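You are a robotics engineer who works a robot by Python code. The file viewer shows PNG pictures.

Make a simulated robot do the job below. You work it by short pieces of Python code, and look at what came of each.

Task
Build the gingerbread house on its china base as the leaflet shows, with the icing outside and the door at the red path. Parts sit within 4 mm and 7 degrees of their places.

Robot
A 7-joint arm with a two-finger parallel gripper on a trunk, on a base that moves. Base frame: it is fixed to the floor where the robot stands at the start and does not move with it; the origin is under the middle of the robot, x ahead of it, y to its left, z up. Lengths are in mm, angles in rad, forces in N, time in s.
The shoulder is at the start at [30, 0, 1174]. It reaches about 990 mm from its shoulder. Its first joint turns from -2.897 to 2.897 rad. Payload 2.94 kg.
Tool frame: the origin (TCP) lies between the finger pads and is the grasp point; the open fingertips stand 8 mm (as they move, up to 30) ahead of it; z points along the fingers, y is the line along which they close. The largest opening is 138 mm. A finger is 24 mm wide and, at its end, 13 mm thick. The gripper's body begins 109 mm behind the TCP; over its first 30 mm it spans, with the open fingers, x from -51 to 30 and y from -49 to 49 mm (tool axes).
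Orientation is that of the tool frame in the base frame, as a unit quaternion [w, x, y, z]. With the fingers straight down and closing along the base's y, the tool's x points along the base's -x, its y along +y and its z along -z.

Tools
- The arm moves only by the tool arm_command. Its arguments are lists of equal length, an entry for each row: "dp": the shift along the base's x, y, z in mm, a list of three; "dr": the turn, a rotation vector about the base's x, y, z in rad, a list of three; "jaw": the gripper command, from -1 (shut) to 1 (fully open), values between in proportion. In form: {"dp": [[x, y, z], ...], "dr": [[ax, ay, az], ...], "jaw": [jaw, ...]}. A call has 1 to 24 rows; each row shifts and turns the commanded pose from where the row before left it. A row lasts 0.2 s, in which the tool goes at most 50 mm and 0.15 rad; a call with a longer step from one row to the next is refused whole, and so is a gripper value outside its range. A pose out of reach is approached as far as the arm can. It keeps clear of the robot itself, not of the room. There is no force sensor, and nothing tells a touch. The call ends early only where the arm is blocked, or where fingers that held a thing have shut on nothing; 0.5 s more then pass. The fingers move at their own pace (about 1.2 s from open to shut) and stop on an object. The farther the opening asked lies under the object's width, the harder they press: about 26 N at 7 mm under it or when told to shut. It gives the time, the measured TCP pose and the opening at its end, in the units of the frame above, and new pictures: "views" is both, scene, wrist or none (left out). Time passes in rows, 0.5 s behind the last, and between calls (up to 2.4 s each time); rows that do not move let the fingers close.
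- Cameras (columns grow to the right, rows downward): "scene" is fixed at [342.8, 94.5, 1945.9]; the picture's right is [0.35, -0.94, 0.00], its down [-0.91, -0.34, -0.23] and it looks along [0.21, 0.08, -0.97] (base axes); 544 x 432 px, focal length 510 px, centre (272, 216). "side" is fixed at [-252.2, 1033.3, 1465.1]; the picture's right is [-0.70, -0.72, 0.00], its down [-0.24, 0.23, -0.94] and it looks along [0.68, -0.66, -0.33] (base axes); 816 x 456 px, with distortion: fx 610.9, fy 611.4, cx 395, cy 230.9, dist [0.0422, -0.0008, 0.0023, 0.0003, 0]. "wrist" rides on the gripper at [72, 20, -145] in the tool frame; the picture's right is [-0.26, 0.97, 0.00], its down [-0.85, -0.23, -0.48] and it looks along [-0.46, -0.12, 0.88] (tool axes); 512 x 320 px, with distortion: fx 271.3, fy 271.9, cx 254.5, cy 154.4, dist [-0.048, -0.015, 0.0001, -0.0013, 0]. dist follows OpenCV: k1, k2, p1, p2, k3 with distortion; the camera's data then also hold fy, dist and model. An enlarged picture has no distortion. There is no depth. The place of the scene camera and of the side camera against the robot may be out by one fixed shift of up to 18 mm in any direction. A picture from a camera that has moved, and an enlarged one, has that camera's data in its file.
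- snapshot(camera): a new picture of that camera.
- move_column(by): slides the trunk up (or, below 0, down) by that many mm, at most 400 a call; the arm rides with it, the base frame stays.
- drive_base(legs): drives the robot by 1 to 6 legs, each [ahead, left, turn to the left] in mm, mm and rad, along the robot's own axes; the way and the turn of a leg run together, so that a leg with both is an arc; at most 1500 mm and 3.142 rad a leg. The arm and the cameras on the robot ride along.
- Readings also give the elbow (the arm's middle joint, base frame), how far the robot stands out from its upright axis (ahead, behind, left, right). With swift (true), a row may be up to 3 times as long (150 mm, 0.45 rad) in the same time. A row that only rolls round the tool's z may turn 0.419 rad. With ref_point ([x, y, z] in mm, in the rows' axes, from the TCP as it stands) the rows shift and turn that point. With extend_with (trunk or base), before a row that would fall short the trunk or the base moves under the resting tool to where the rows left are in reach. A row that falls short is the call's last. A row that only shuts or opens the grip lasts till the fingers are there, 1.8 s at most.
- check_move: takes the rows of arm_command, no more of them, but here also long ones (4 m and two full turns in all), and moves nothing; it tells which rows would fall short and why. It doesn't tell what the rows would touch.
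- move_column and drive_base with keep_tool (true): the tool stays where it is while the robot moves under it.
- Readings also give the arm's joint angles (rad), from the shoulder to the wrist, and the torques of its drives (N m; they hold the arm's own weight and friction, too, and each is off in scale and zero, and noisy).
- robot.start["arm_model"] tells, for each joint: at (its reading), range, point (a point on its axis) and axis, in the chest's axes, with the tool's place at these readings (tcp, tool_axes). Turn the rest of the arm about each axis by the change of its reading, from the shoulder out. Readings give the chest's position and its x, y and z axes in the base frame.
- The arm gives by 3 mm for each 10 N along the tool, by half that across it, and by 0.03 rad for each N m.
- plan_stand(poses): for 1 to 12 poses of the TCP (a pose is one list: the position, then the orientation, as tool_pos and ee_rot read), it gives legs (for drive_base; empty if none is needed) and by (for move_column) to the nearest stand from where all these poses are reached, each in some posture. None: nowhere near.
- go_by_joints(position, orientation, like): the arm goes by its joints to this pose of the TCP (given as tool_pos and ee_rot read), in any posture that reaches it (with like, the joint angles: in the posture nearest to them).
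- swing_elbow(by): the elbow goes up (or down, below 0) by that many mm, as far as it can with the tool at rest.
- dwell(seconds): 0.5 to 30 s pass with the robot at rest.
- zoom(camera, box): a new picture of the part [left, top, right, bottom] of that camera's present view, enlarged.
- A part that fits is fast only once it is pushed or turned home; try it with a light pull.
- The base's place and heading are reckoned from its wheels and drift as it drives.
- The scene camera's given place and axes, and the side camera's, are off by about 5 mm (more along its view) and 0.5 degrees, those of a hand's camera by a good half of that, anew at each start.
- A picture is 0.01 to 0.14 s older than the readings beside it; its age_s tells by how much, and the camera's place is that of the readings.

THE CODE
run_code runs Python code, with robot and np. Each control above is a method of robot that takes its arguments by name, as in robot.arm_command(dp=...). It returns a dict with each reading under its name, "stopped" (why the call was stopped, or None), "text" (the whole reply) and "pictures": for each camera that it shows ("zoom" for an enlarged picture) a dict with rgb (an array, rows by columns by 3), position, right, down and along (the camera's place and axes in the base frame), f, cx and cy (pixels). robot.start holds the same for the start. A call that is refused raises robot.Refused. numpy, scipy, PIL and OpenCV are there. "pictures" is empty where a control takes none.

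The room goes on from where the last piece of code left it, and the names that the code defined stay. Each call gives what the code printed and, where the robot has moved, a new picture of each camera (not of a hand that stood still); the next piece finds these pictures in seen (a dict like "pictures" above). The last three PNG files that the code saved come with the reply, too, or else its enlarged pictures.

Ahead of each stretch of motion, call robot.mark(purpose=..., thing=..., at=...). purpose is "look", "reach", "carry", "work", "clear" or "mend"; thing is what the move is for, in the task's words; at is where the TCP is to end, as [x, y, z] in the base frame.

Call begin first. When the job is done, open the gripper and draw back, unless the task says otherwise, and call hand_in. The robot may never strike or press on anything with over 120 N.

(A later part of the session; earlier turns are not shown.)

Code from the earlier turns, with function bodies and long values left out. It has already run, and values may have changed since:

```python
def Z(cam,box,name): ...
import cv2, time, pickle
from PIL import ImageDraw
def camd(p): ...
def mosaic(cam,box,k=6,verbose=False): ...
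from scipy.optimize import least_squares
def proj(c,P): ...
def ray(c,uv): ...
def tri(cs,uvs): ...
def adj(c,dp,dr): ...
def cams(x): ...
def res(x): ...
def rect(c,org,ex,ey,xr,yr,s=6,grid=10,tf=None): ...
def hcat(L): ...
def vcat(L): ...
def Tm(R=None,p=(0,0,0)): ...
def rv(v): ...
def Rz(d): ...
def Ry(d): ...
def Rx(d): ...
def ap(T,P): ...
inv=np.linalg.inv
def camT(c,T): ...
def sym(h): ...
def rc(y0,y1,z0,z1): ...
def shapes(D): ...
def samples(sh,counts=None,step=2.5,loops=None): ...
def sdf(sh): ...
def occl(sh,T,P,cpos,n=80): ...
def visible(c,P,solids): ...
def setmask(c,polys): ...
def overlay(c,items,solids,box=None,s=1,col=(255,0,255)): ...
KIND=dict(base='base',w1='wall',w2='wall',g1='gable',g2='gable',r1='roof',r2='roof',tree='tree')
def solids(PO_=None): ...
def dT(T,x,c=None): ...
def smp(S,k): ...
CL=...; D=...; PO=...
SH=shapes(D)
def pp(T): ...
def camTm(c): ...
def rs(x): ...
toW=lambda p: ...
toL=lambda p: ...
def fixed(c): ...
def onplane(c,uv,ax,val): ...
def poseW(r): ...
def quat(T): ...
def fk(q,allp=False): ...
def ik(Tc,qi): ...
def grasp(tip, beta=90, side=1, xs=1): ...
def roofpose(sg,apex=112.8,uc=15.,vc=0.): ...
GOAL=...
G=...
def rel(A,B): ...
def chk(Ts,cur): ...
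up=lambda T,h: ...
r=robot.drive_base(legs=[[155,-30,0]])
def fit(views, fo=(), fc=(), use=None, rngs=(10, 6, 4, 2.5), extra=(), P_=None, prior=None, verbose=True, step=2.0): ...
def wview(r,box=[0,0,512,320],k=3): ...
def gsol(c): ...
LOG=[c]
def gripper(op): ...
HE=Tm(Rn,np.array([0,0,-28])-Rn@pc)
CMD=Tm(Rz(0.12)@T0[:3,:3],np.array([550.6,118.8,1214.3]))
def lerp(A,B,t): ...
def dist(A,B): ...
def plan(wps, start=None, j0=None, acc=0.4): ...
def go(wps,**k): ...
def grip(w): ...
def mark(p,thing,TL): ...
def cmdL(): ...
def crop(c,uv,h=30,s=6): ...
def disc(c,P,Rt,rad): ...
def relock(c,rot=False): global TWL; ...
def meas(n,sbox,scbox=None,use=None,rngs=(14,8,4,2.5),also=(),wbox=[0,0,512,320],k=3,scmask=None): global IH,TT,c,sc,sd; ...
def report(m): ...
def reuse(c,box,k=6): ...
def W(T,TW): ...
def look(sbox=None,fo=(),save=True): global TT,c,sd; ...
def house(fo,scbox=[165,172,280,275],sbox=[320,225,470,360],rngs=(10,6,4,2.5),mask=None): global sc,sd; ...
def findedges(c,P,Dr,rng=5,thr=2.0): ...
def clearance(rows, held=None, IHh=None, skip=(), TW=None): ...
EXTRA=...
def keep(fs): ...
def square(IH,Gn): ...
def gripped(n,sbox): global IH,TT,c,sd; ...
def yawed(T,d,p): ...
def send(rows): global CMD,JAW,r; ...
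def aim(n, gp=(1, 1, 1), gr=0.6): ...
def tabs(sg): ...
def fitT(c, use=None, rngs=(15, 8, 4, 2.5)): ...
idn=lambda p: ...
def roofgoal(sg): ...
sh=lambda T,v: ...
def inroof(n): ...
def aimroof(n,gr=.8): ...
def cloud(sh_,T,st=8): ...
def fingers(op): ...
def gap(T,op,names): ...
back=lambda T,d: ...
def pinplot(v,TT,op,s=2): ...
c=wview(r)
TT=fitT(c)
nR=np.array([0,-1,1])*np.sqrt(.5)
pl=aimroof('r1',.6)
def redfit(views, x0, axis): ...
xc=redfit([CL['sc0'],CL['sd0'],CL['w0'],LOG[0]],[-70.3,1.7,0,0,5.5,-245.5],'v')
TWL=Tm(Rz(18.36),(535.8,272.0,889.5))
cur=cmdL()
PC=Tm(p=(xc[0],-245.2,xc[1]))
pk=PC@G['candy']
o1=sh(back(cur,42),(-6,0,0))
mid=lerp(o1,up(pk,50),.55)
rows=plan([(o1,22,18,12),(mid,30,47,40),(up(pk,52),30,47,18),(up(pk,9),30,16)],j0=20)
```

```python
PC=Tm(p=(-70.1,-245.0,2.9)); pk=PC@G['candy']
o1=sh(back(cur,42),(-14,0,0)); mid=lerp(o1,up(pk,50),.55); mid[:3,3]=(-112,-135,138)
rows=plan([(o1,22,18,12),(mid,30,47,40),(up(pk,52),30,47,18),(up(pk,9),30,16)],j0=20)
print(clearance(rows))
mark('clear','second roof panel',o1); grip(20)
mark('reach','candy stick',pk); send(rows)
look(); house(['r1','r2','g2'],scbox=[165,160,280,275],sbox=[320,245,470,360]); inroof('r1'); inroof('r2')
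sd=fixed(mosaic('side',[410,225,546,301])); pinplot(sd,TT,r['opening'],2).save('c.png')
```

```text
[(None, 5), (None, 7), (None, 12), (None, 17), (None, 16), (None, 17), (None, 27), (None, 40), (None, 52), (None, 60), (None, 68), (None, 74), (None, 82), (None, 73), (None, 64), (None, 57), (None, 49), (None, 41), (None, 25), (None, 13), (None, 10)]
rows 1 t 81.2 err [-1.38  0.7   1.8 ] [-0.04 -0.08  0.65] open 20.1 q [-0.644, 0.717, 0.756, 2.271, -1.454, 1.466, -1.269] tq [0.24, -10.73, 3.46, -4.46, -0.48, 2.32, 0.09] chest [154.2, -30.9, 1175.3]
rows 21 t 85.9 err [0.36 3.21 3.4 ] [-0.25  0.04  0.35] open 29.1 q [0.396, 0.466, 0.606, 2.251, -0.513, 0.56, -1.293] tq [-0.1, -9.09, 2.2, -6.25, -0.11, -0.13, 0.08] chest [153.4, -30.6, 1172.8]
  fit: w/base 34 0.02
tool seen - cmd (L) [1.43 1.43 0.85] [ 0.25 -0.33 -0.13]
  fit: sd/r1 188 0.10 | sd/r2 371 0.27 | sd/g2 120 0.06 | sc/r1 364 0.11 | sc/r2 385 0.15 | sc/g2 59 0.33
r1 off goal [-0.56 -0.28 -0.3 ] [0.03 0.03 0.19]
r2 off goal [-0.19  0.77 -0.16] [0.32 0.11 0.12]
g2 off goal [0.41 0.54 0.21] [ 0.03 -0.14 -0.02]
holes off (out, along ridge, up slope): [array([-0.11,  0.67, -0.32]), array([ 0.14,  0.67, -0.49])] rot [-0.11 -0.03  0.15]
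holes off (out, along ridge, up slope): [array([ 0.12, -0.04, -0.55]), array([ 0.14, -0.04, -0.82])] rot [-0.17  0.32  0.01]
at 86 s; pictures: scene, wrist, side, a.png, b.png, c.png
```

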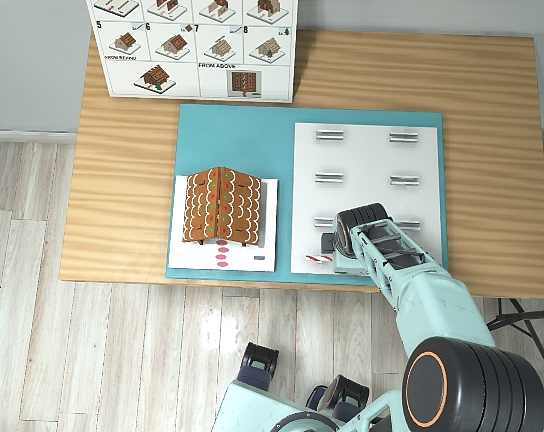

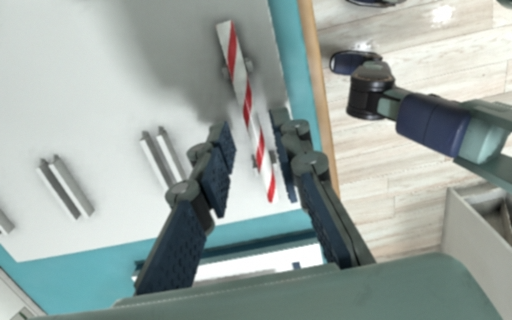

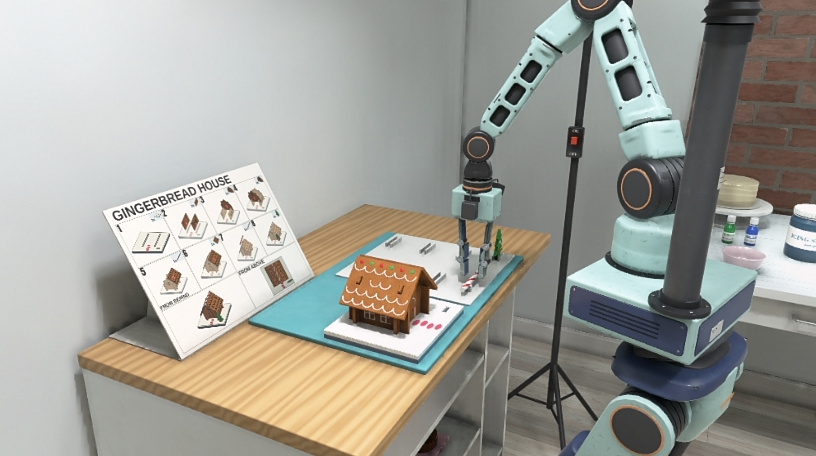

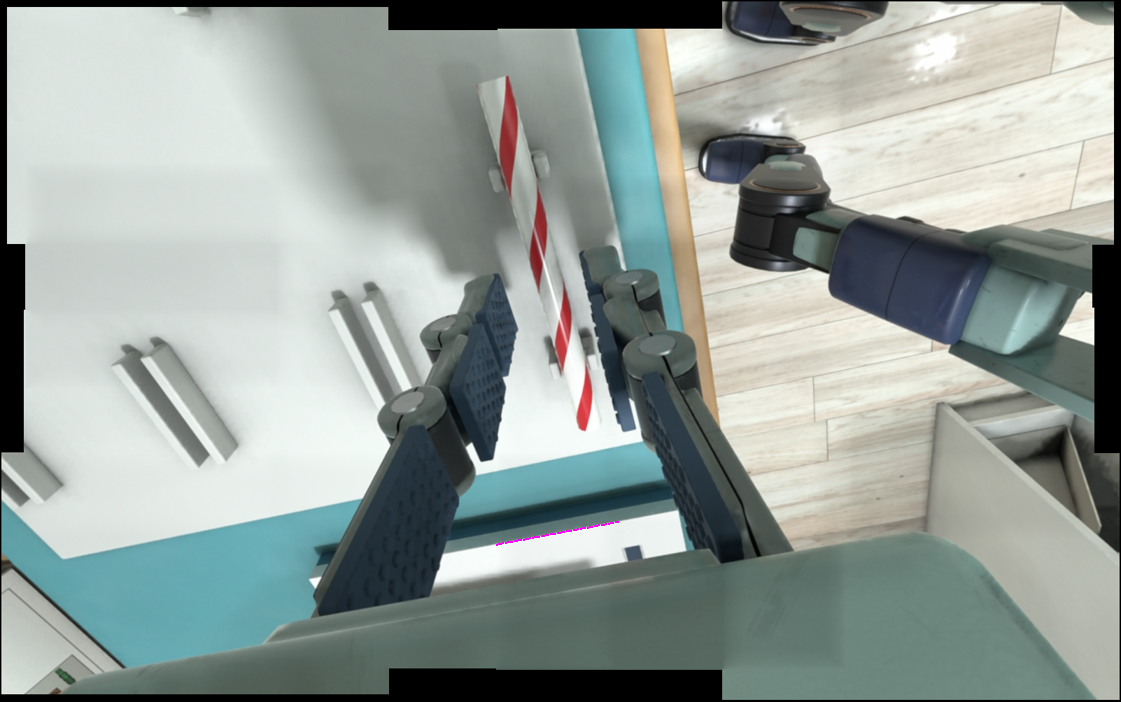

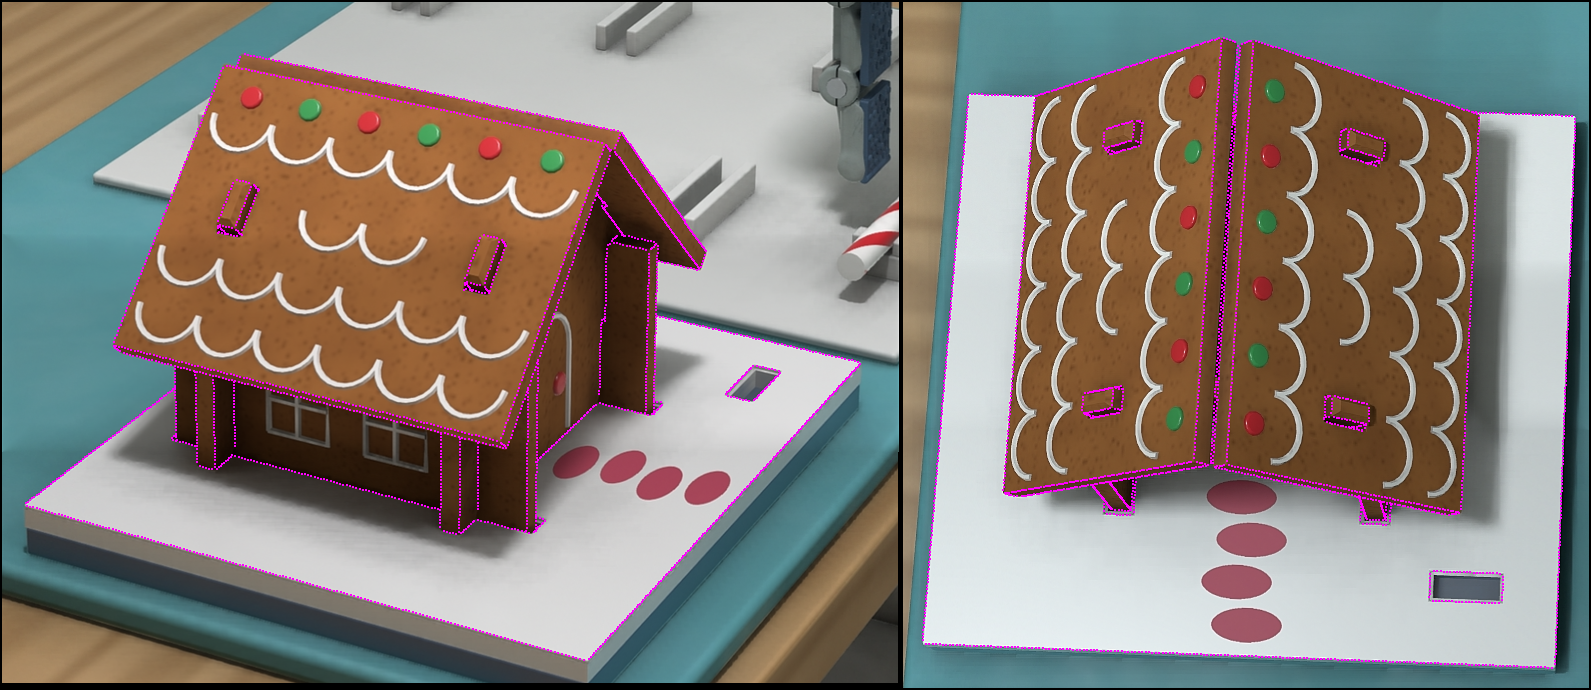

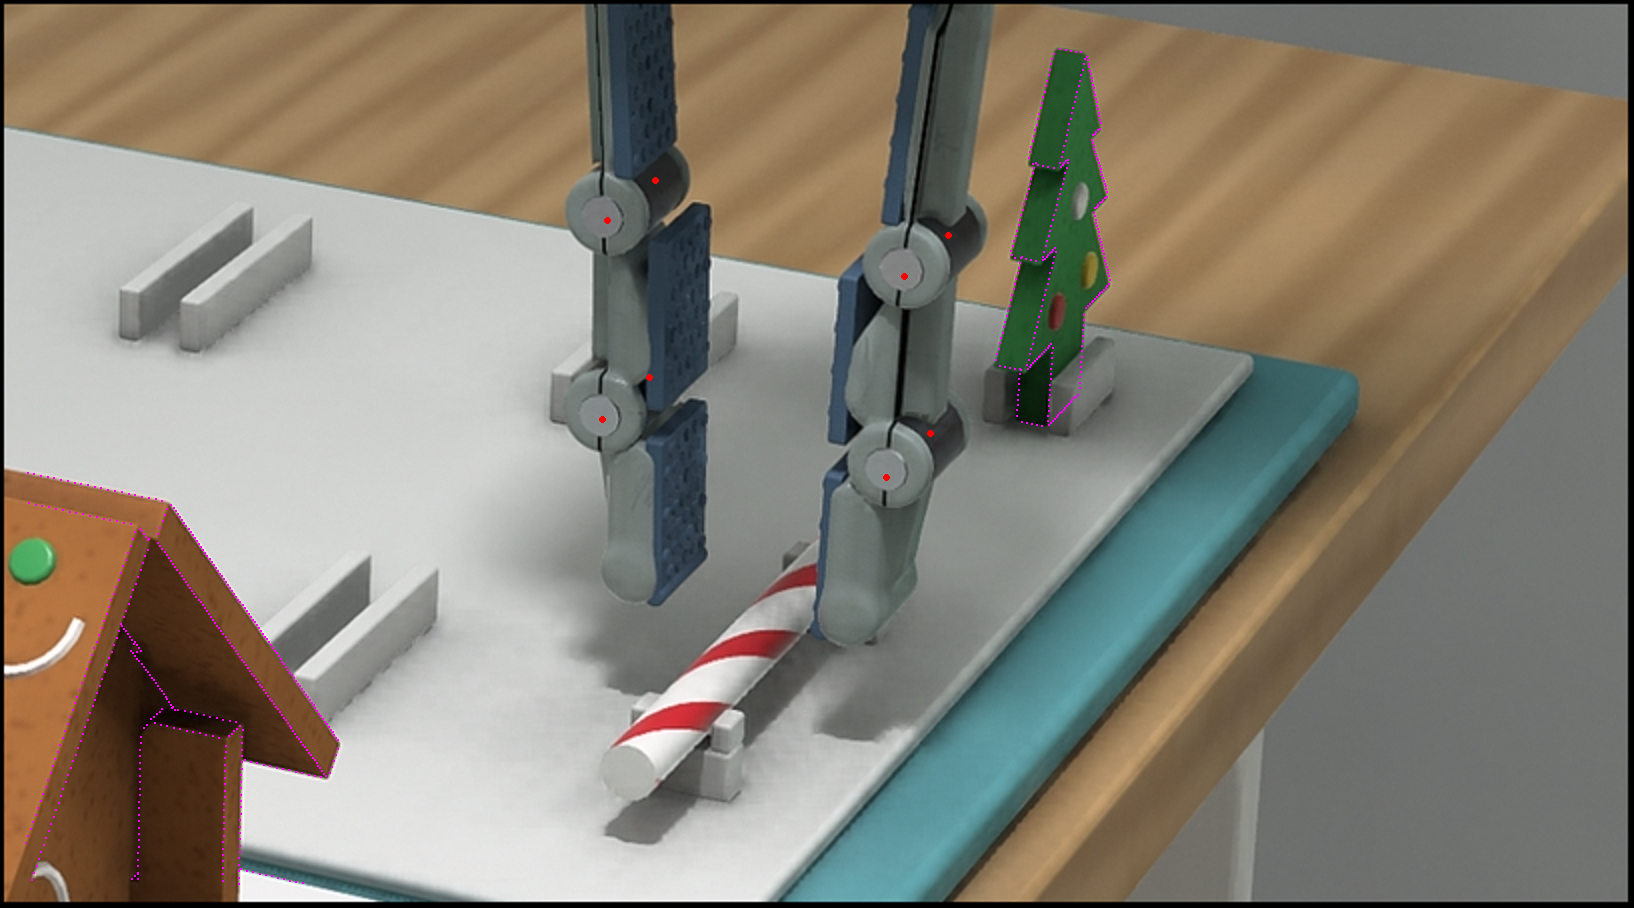

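```python
Rr=Rz(-18.36)@poseW(r)[:3,:3]
def pinpts(op,x=-13.): 
    h=op/2+13.8; dz=-1.0 if op<13 else 0
    return np.array([[x,-h-.9,-48.6+dz],[x,-h,-8.4+dz],[x,h+.9,-48.3+dz],[x,h,-8.0+dz]])
obs=np.array([(602,216),(599,415),(902,271),(886,469)])/2
Pb=np.array([[u,-110,0] for u in np.arange(-60,40,4.)]); ok,uvb,nb,_=findedges(c,Pb,np.tile([1.,0,0],(len(Pb),1)),4)
def camof(T): A=T@HE; d=dict(c); d['pos']=A[:3,3]; d['R']=A[:3,:3].T; return d
def rs(x):
    T=Tm(rv(x[3:]/500)@Rr,x[:3]); cc=camof(T)
    return np.r_[((proj(sd,ap(T,pinpts(r['opening'])))-obs)/.7).ravel(),((proj(cc,Pb)-uvb)*nb).sum(1)[ok]/3,(proj(cc,[240.1,-145.1,-12.8])-np.array([63,559])/.7)/3,(proj(cc,[-70.1,-315,2.9])-np.array([492.5,81])/.7)/2,x[3:]/1.]
s=least_squares(rs,np.r_[cmdL()[:3,3],0,0,0]); TT=Tm(rv(s.x[3:]/500)@Rr,s.x[:3]); c.update(camof(TT)); print(s.fun.round(1)); print(TT[:3,3]-cmdL()[:3,3])
ct=camT(sd,inv(TT)); print('pad tip',[onplane(ct,np.array(uv)/2,1,-r['opening']/2) for uv in[(661,603),(707,556)]])
def candyplot(v,T,box=None,s=1,rad=5.5):
    I=overlay(v,solids(),solids()+gsol(c),box,s); d=ImageDraw.Draw(I); o=np.array(box[:2]) if box else 0; a=np.linspace(0,6.283,24)
    cp=ap(inv(T),v['pos']); n=np.array([-cp[2],0,cp[0]]); n/=np.linalg.norm(n)
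    P=[[rad*np.cos(t),y,rad*np.sin(t)] for t in a for y in(-70,70)]+[s_*rad*n+[0,y,0] for y in np.arange(-70,70,3) for s_ in(1,-1)]
    for u in (proj(v,ap(T,P))-o)*s: d.rectangle([u[0]-.6,u[1]-.6,u[0]+.4,u[1]+.4],fill=(0,0,255))
    return I
hcat([candyplot(c,PC,(600,80,950,650),1.7),candyplot(sd,PC,(270,230,490,440),4)]).save('a.png')
```

```text
[ 1.  -0.4  0.8 -0.2 -0.6 -0.9 -0.4  1.3 -0.1 -0.1 -0.1 -0.1 -0.1 -0.1 -0.1 -0.1 -0.1 -0.1 -0.1 -0.1 -0.1 -0.1 -0.1 -0.1 -0.1 -0.1 -0.1 -0.1 -0.1 -0.1  1.
  0.   1.3  0.9 -1.4  0.  -0.   0.2]
[1.56 1.12 2.41]
pad tip [array([-13.04, -14.55,  27.66]), array([ 11.42, -14.55,  27.54])]
at 86 s; pictures: a.png
```

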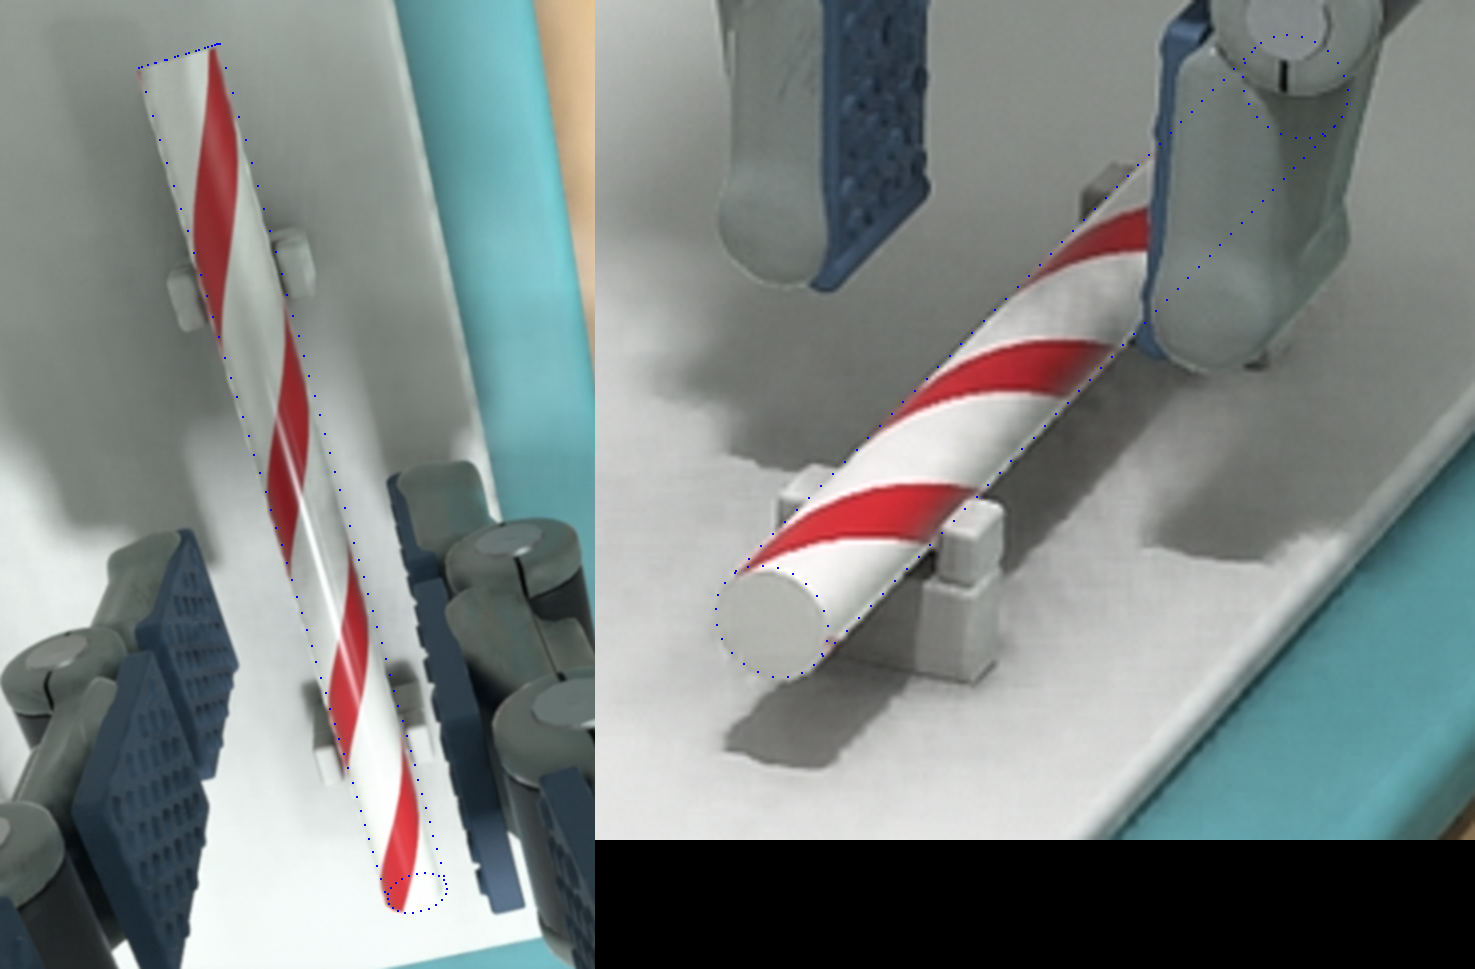

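```python
G['candy']=grasp((0,0,-6.2),xs=-1); pk=PC@G['candy']
relock(c); c_prev=c; sd_prev=sd; TT_prev=TT; op_prev=r['opening']
go([(pk,20,6)])
def track(v0,uv0,v1,uv1,h=16,s=9):
    g=lambda v,uv,h: cv2.getRectSubPix(cv2.cvtColor(v['im'],cv2.COLOR_RGB2GRAY).astype(np.float32),(2*h+1,2*h+1),(float(uv[0]-.5),float(uv[1]-.5)))
    m=cv2.matchTemplate(g(v1,uv1,h+s),g(v0,uv0,h),cv2.TM_CCOEFF_NORMED); mm=cv2.resize(m,None,fx=10,fy=10,interpolation=cv2.INTER_CUBIC); j,i=np.unravel_index(mm.argmax(),mm.shape)
    return np.array(uv1)+(np.array([i,j])+.5)/10-.5-s,mm.max()
sd=fixed(mosaic('side',[410,225,546,301])); c=wview(r); Rr=Rz(-18.36)@poseW(r)[:3,:3]
pred=proj(sd,ap(cmdL(),pinpts(r['opening']))); tr_=[track(sd_prev,a,sd,b) for a,b in zip(obs,pred)]; print([round(float(t[1]),2) for t in tr_]); obs1=np.array([t[0] for t in tr_])
e1,q_=track(c_prev,proj(c_prev,[-70.1,-315,2.9]),c,proj(camof(cmdL()),[-70.1,-315,2.9]),h=30,s=14); print(q_)
def rs(x):
    T=Tm(Rr,x); return np.r_[((proj(sd,ap(T,pinpts(r['opening'])+[0,0,-.3]))-obs1)/.7).ravel(),(proj(camof(T),[-70.1,-315,2.9])-e1)/2]
s=least_squares(rs,cmdL()[:3,3]); TT=Tm(Rr,s.x); c.update(camof(TT)); print(s.fun.round(1),TT[:3,3]-cmdL()[:3,3],'candy in tool',ap(inv(TT),PC[:3,3]))
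hcat([candyplot(c,PC,(600,80,950,650),1.4,5.25),candyplot(sd,PC,(270,230,490,440),3.6,5.25)]).save('a.png')
```

```text
TWL [534.7  270.57 887.09] [ 0.    0.   18.36]
rows 3 t 87.0 err [0.26 0.94 1.21] [-0.19  0.13  0.35] open 20.1 q [0.37, 0.499, 0.567, 2.258, -0.552, 0.522, -1.265] tq [-0.07, -10.02, 2.07, -5.76, -0.15, -0.12, 0.05] chest [153.5, -30.6, 1172.8]
[0.9, 0.89, 0.93, 0.95]
0.9805397
[ 0.3 -0.5  0.  -0.1 -0.6 -0.9 -0.2  1.4 -0.6  0.4] [-0.25 -0.97 -1.57] candy in tool [-1.02 -0.32 21.22]
at 87 s; pictures: scene, wrist, side, a.png
```

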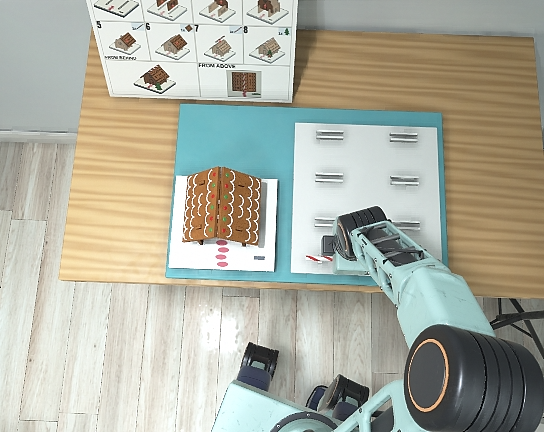

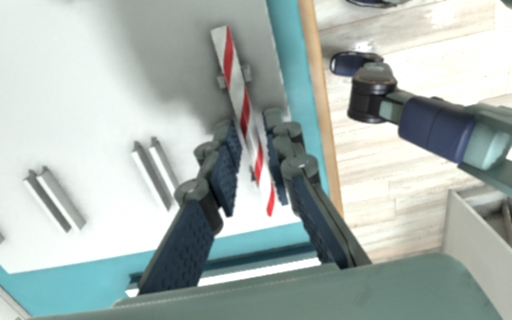

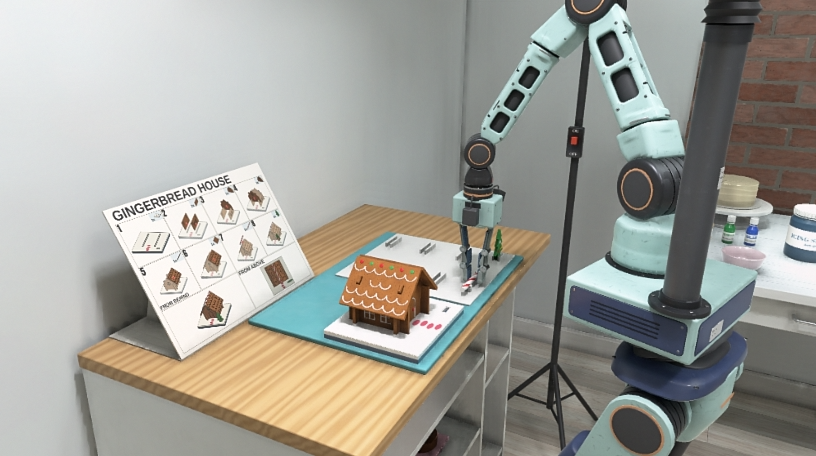

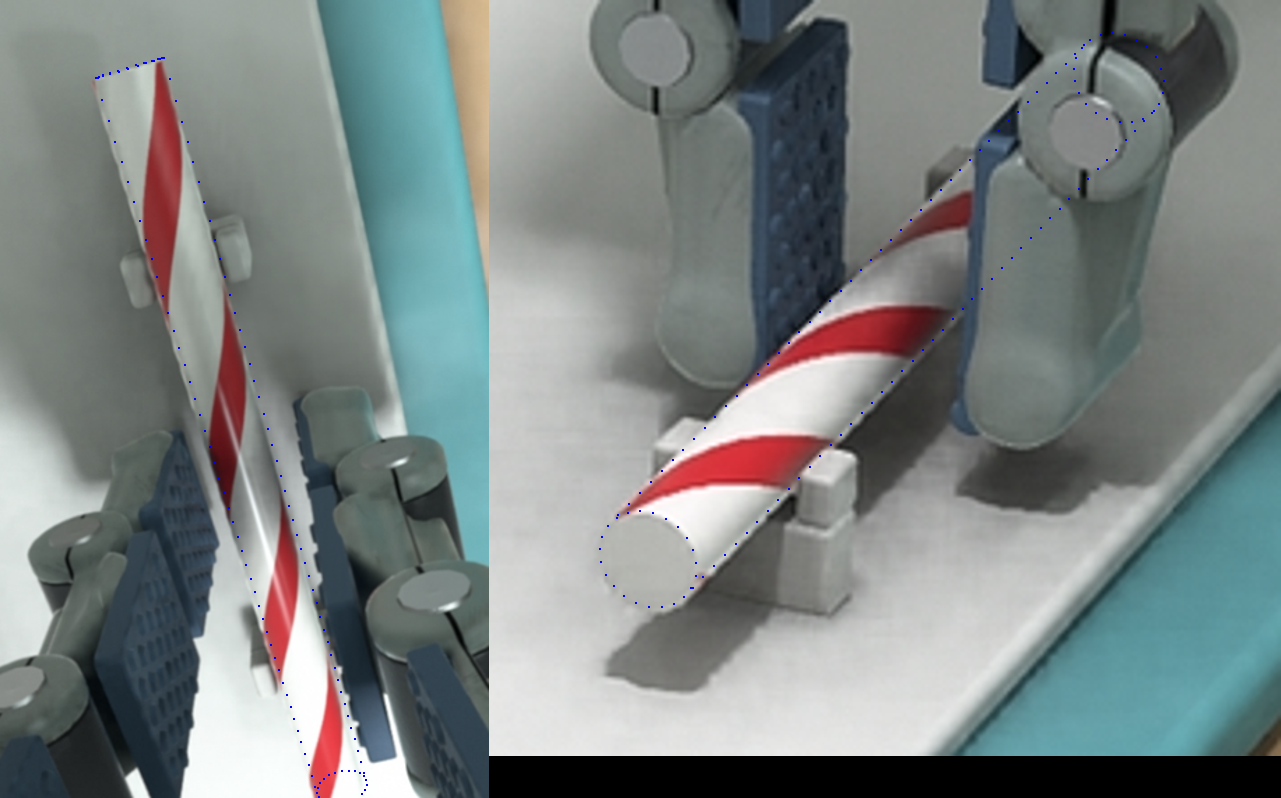

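```python
T1=up(CMD,1.3); send([(T1,14),(T1,4)])
assert 7<r['opening']<13
IH=Tm(inv(G['candy'])[:3,:3],(-1.0,-0.15,22.5))
ridge=np.mean([ap(PO[m],[3.5,0,D['rH']]) for m in('r1','r2')],0); corners=[ap(PO[m],[-3.5,0,D['rH']]) for m in('r1','r2')]; print('groove bottom',[ap(PO[m],[3.5,0,D['rH']]) for m in('r1','r2')],'lips',corners)
A=np.array([PO[m][1:3,2] for m in('r1','r2')]); b=np.array([PO[m][1:3,2]@ap(PO[m],[0,0,D['rH']])[1:]+5.25 for m in('r1','r2')]); vz=np.linalg.solve(A,b); print('rest',vz)
GOAL['candy']=Tm(Rz(-90),(15.4,vz[0],vz[1]))
TWL=Tm(Rz(18.36),(535.5,272.3,889.6)); cur=cmdL(); pl=GOAL['candy']@inv(IH)
SH['candy']=dict(x=(-5.25,5.25),loops=[rc(-70,70,-5.25,5.25)]); KIND['candy']='candy'; EXTRA=EXTRA[1:]
mid=lerp(cur,pl,.45); mid[:3,3]=(-45,-185,160)
rows=plan([(up(cur,30),4,16,12),(mid,4,47,45),(up(pl,42),4,42,16),(up(pl,12),4,12)])
cl=clearance(rows,'candy',IH); print(len(rows),cl); assert min(x[0] for x in cl[:-2])>15
mark('carry','candy stick',pl); send(rows)
c=wview(r); T=cmdL()@HE; c['pos']=T[:3,3]; c['R']=T[:3,:3].T
fit({'w':c},fc=['w'],extra=gsol(c)+[(SH['candy'],cmdL()@IH)],rngs=(25,15,8,4,2.5)); TT=camTm(c)@inv(HE); print(TT[:3,3]-cmdL()[:3,3],np.degrees(rel(cmdL(),TT)[1])); PC=TT@IH; print(pp(PC))
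sd=fixed(mosaic('side',[330,215,466,291])); sc=fixed(mosaic('scene',[175,155,266,245]))
hcat([candyplot(c,PC,(400,0,1150,750),1,5.25),candyplot(sc,PC,None,1.4,5.25)]).save('a.png'); candyplot(sd,PC,None,2,5.25).save('b.png')
```

```text
rows 2 t 87.8 err [-0.14  0.64  0.41] [-0.23 -0.12  0.19] open 11.0 q [0.372, 0.494, 0.569, 2.262, -0.552, 0.518, -1.265] tq [1.63, -9.86, 1.93, -4.83, -0.08, 0.69, 0.09] chest [153.8, -30.6, 1172.8]
groove bottom [array([ 15.31,  -0.1 , 112.78]), array([ 15.97,   0.52, 112.38])] lips [array([ 15.3 ,  -5.06, 117.73]), array([ 15.98,   5.44, 117.36])]
rest [  0.38 119.71]
16 [(66, 121), (69, 122), (70, 117), (78, 113), (79, 115), (84, 115), (88, 110), (85, 102), (74, 83), (61, 65), (49, 50), (38, 34), (37, 33), (29, 26), (17, 14), (9, 6)]
rows 16 t 91.5 err [-0.1  -1.14  1.89] [-0.13  0.09  0.64] open 11.0 q [-0.255, 0.454, 0.562, 1.784, -0.284, 0.986, 0.6] tq [0.74, -11.97, 2.41, -10.1, 0.03, -0.1, 0.0] chest [153.5, -30.7, 1173.3]
  fit: w/base 213 0.11 | w/g1 6 0.18 | w/g2 39 0.50 | w/r1 136 0.35 | w/r2 238 0.24
[-0.53 -0.32  2.46] [0.   0.06 0.69]
[ 14.85   0.08 134.18] [ -0.04   0.05 -89.31]
at 91 s; pictures: scene, wrist, side, a.png, b.png
```

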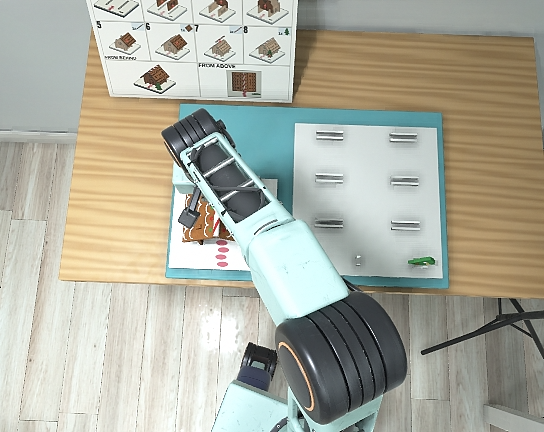

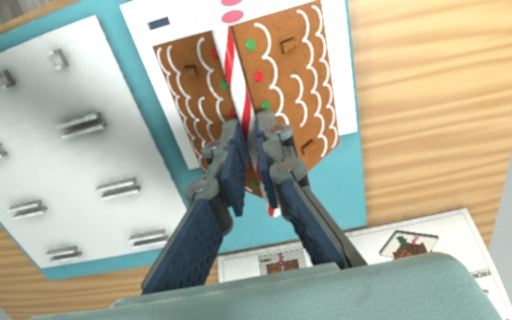

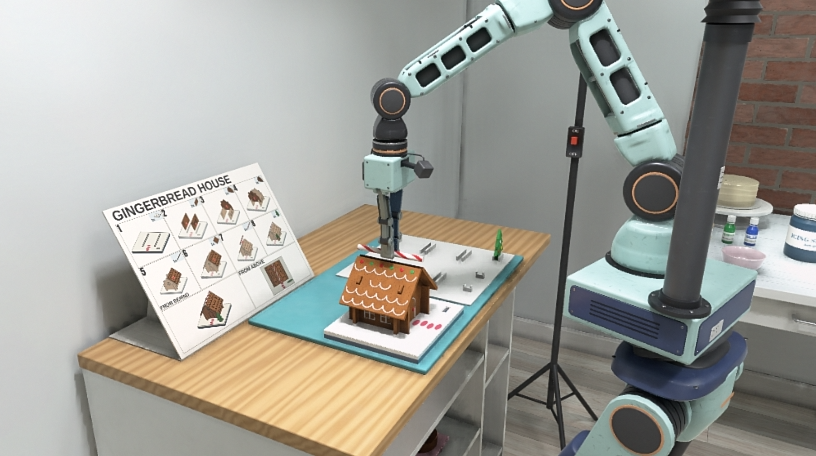

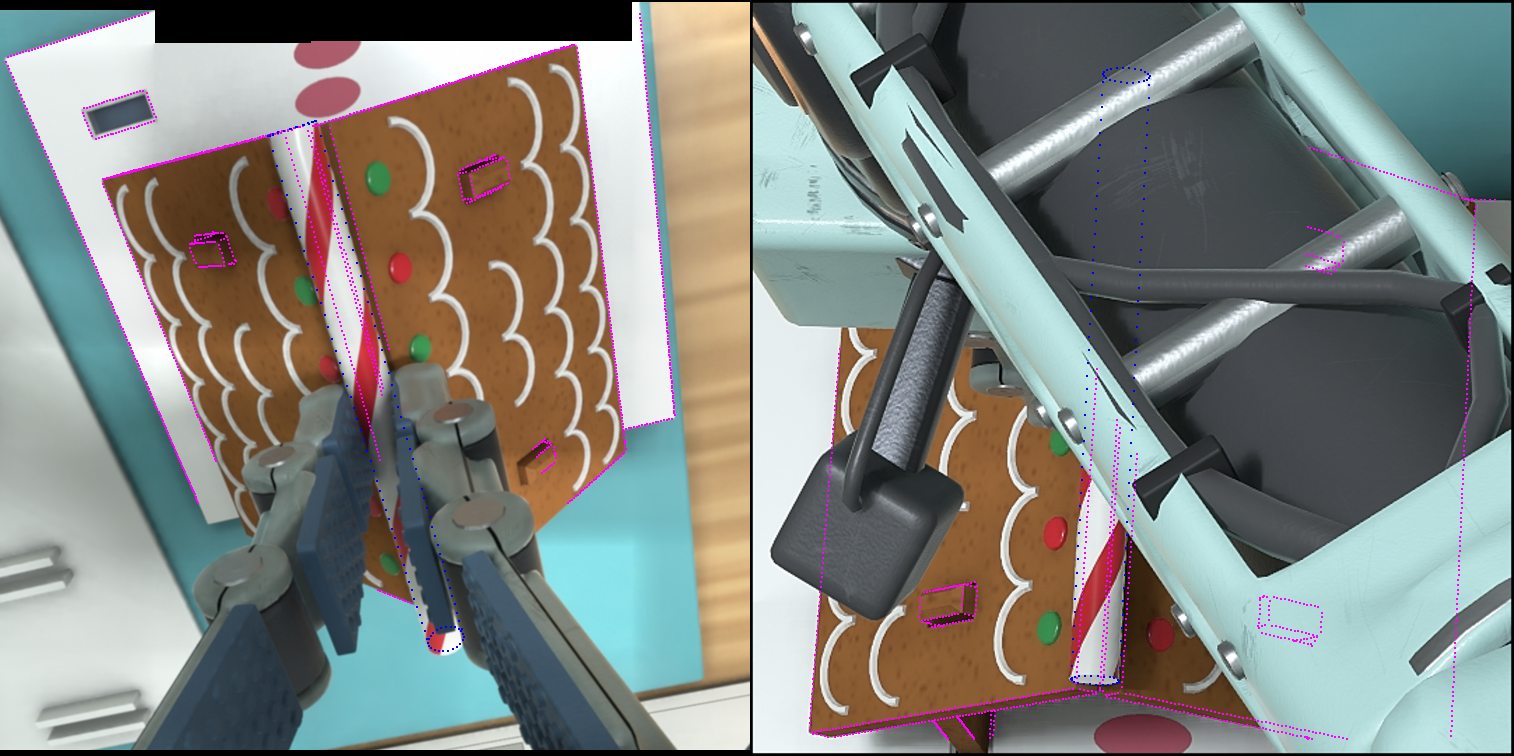

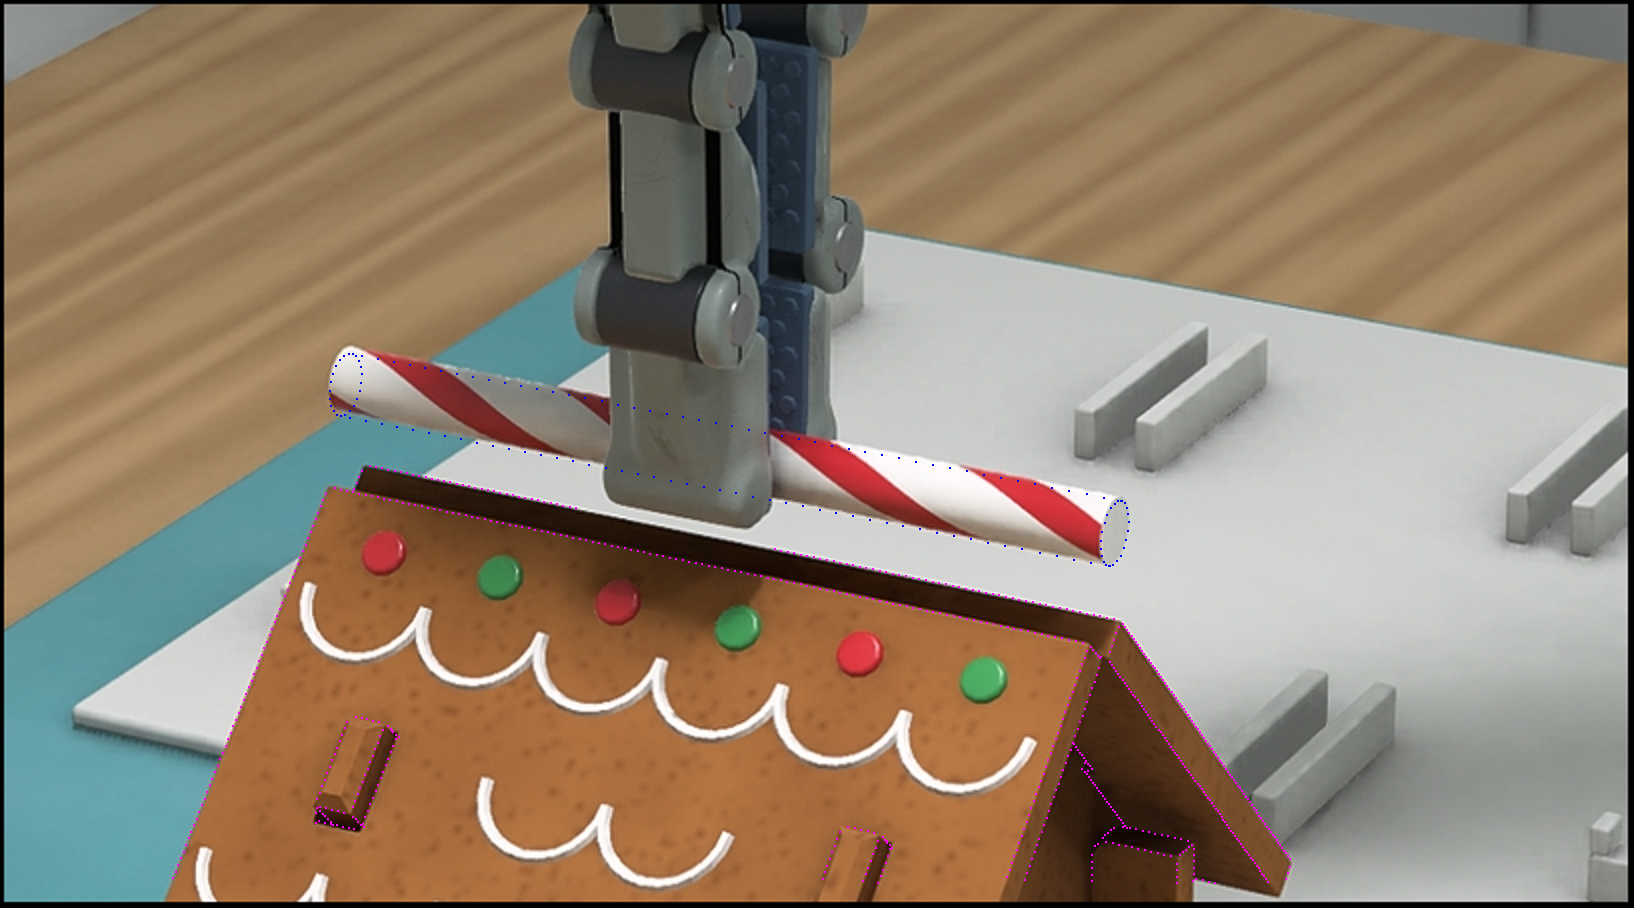

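```python
IH[2,3]=21.9; PC=TT@IH
relock(c); pl=dT(cmdL(),np.r_[0.4,0.25,-11.9,0,0,np.radians(-.5)],PC[:3,3])
go([(pl,4,4)])
c=wview(r); T=cmdL()@HE; c['pos']=T[:3,3]; c['R']=T[:3,:3].T
fit({'w':c},fc=['w'],extra=gsol(c)+[(SH['candy'],cmdL()@IH)],rngs=(15,8,4,2.5)); TT=camTm(c)@inv(HE); print(TT[:3,3]-cmdL()[:3,3]); PC=TT@IH; print(pp(PC),'tip',ap(TT,[0,0,26.8]))
sd=fixed(mosaic('side',[330,215,466,291])); candyplot(sd,PC,None,1.5,5.25).save('b.png')
```

```text
TWL [535.93 272.78 887.14] [ 0.    0.   18.36]
rows 4 t 92.5 err [ 0.4  -1.22  1.89] [ 0.   -0.    0.56] open 11.0 q [-0.265, 0.471, 0.55, 1.796, -0.295, 0.958, 0.618] tq [-0.15, -9.36, 1.72, -7.83, -0.1, -0.19, 0.11] chest [153.5, -30.3, 1174.2]
  fit: w/base 210 0.06 | w/g1 8 0.25 | w/g2 41 0.46 | w/r1 142 0.38 | w/r2 207 0.24
[-0.23  0.13  0.14]
[ 15.02   0.46 123.02] [  0.03   0.01 -89.82] tip [ 14.02   0.61 118.12]
at 93 s; pictures: scene, wrist, side, b.png
```

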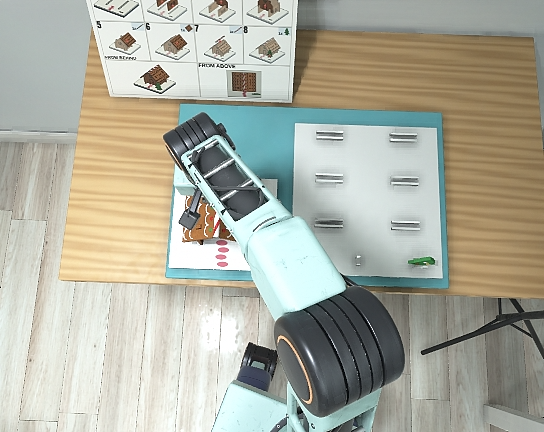

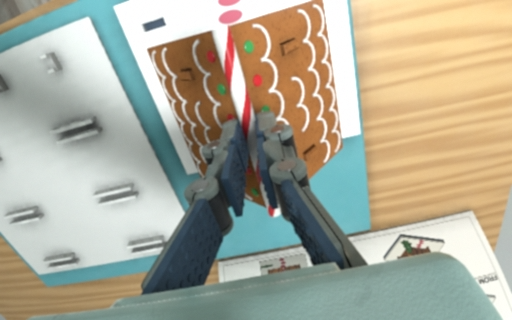

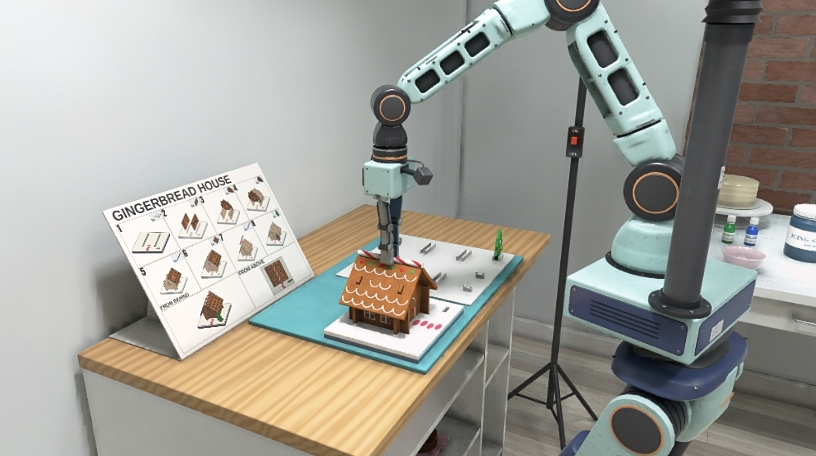

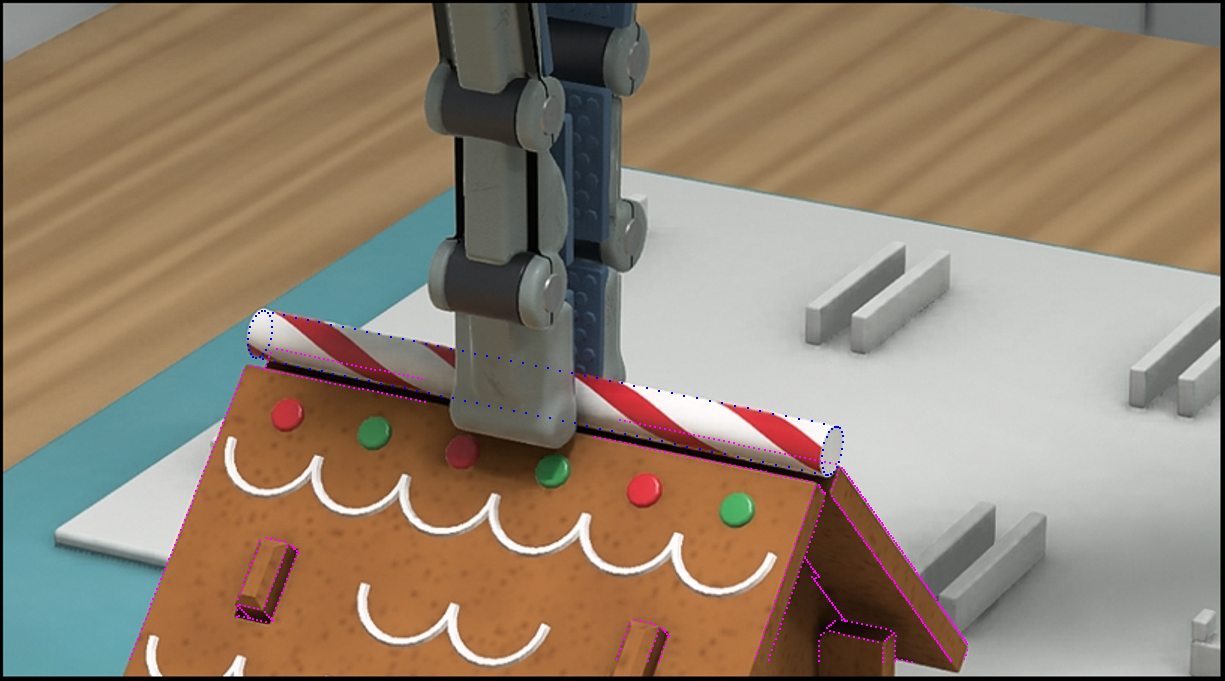

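```python
cur=cmdL()
G['tree']=grasp((0,-7,60),xs=-1)
for op in(7,20): print(op,gap(GOAL['tree']@G['tree'],op,['r1','w1','g2']))
mark('clear','candy stick',up(cur,35)); send([(CMD,15),(CMD,24)])
sd=fixed(mosaic('side',[330,215,466,291])); candyplot(sd,GOAL['candy'],None,1.5,5.25).save('b.png')
```

```text
7 {'r1': np.float64(2.3), 'w1': np.float64(25.3), 'g2': np.float64(25.7)}
20 {'r1': np.float64(2.0), 'w1': np.float64(24.5), 'g2': np.float64(20.1)}
rows 2 t 93.5 err [ 0.8  -1.32  0.79] [-0.11 -0.02  0.56] open 23.9 q [-0.267, 0.473, 0.548, 1.799, -0.297, 0.953, 0.62] tq [0.71, -11.77, 2.79, -9.87, -0.08, -0.03, 0.0] chest [153.8, -30.0, 1174.1]
at 94 s; pictures: scene, wrist, side, b.png
```

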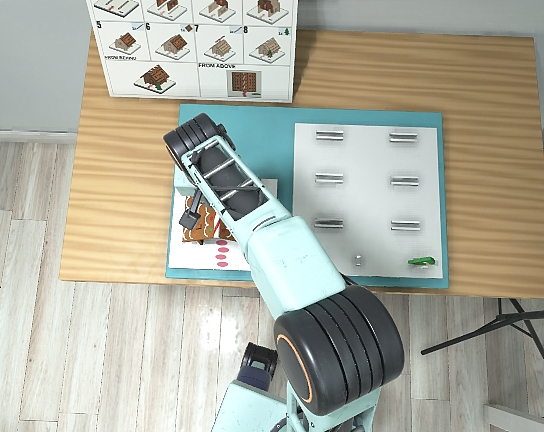

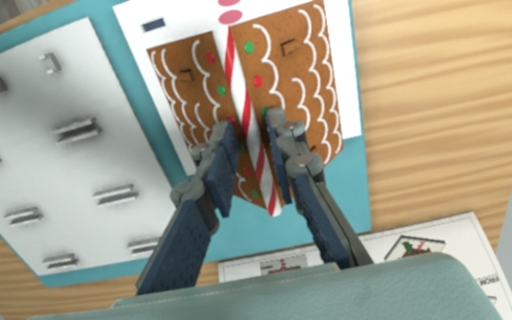

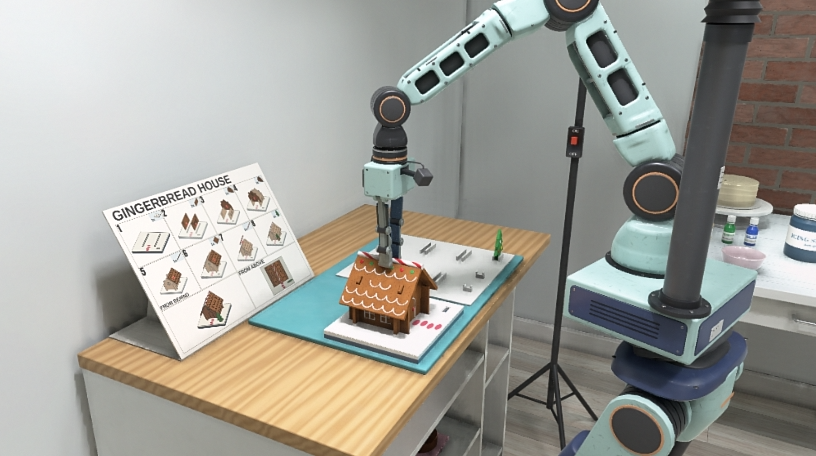

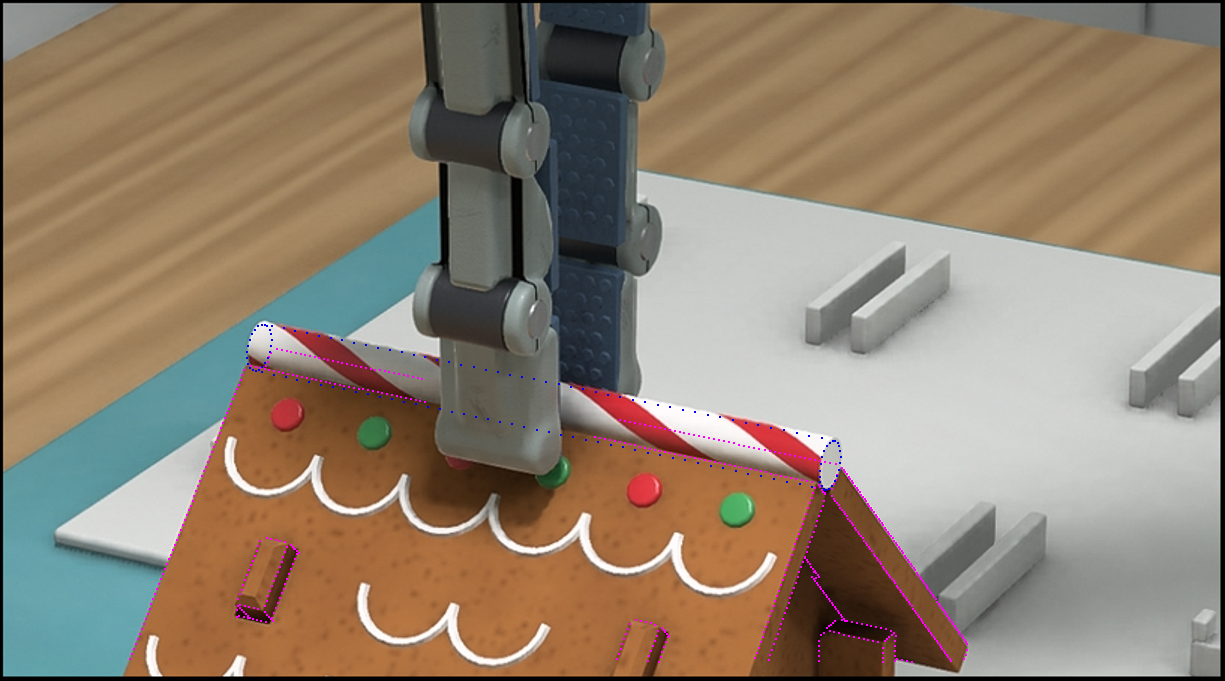

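```python
EXTRA.append(cloud(SH['candy'],GOAL['candy']))
G['tree']=grasp((0,-7.5,60.5),xs=-1)
TWL=Tm(Rz(18.36),(535.3,272.0,888.6)); cur=cmdL(); pk=PO['tree']@G['tree']
rows=plan([(up(cur,42),26,20,16),(up(pk,62),30,47,28),(up(pk,9),28,18)])
cl=clearance(rows); print(cl); assert min(x[1] for x in cl)>4
mark('reach','tree',pk); send(rows)
c=wview(r); T=cmdL()@HE; c['pos']=T[:3,3]; c['R']=T[:3,:3].T
# refine the tree's outline from earlier views
tp=np.array([10.5,18.3,27,12,39.5,21,7.5,58,13.5,79.8])
mk=lambda t: dict(x=(-3.4,3.4),loops=[sym([(t[0],0),(t[0],t[1]),(t[2],t[1]),(t[3],t[4]),(t[5],t[4]),(t[6],t[7]),(t[8],t[7]),(0,t[9])])])
vs=[CL['sc0'],CL['sd0'],sd_prev,LOG[0]]+[v for v in LOG[1:] if v['pos'][1]<-400 and v['pos'][0]<150]; print(len(vs)); cnt=samples(mk(tp),step=1.5)[2]
for rng in(6,4,2.5):
    S_=mk(tp); P,Dr,_=samples(S_,cnt); Pw=ap(PO['tree'],P); M=[]
    for v in vs:
        idx=np.where(visible(v,Pw,[(S_,PO['tree'])])&(Pw[:,2]>-1))[0]; ok,uv,nn,w=findedges(v,Pw[idx],Dr[idx],rng); M.append((v,idx[ok],uv[ok],nn[ok],w[ok]))
    def rs(x):
        Pw=ap(dT(PO['tree'],np.r_[x[10:12],0,0,0,x[12]/100]),samples(mk(tp+x[:10]),cnt)[0]); return np.concatenate([((proj(v,Pw[i])-uv)*nn).sum(1)*w for v,i,uv,nn,w in M]+[x*.05])
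    s=least_squares(rs,np.zeros(13),loss='cauchy',f_scale=rng/4); tp=tp+s.x[:10]; PO['tree']=dT(PO['tree'],np.r_[s.x[10:12],0,0,0,s.x[12]/100])
print(tp,pp(PO['tree']),np.median(abs(s.fun))); SH['tree']=mk(tp)
TT=fitT(c,rngs=(25,15,8,4,2.5))
sd=fixed(mosaic('side',[430,195,566,271]))
hcat([overlay(c,solids(),solids()+gsol(c),(400,0,1200,800),.8),pinplot(sd,TT,r['opening'],1.3)]).save('a.png')
```

```text
[(None, 7), (None, 16), (None, 26), (None, 28), (None, 56), (None, 77), (None, 102), (None, 127), (None, 154), (None, 131), (None, 101), (None, 71), (None, 47), (None, 35), (None, 18), (None, 12), (None, 12)]
rows 17 t 97.3 err [-1.04 -0.54  0.88] [-0.42  0.21  0.54] open 30.1 q [0.771, 0.489, 0.595, 2.004, -0.401, 0.768, -1.838] tq [0.28, -11.66, 2.49, -8.36, -0.14, -0.13, 0.1] chest [153.9, -30.0, 1174.1]
8
[10.69 18.82 27.61 11.43 40.65 21.71  7.48 58.65 13.73 80.06] [ -70.26 -414.78  -12.78] [-0.    0.14  0.12] 0.30952504416893345
med 0.09694054853079939 tool seen - cmd (L) [-0.67  0.18 -0.15] [-0.33  0.34  0.53]
at 97 s; pictures: scene, wrist, side, a.png
```

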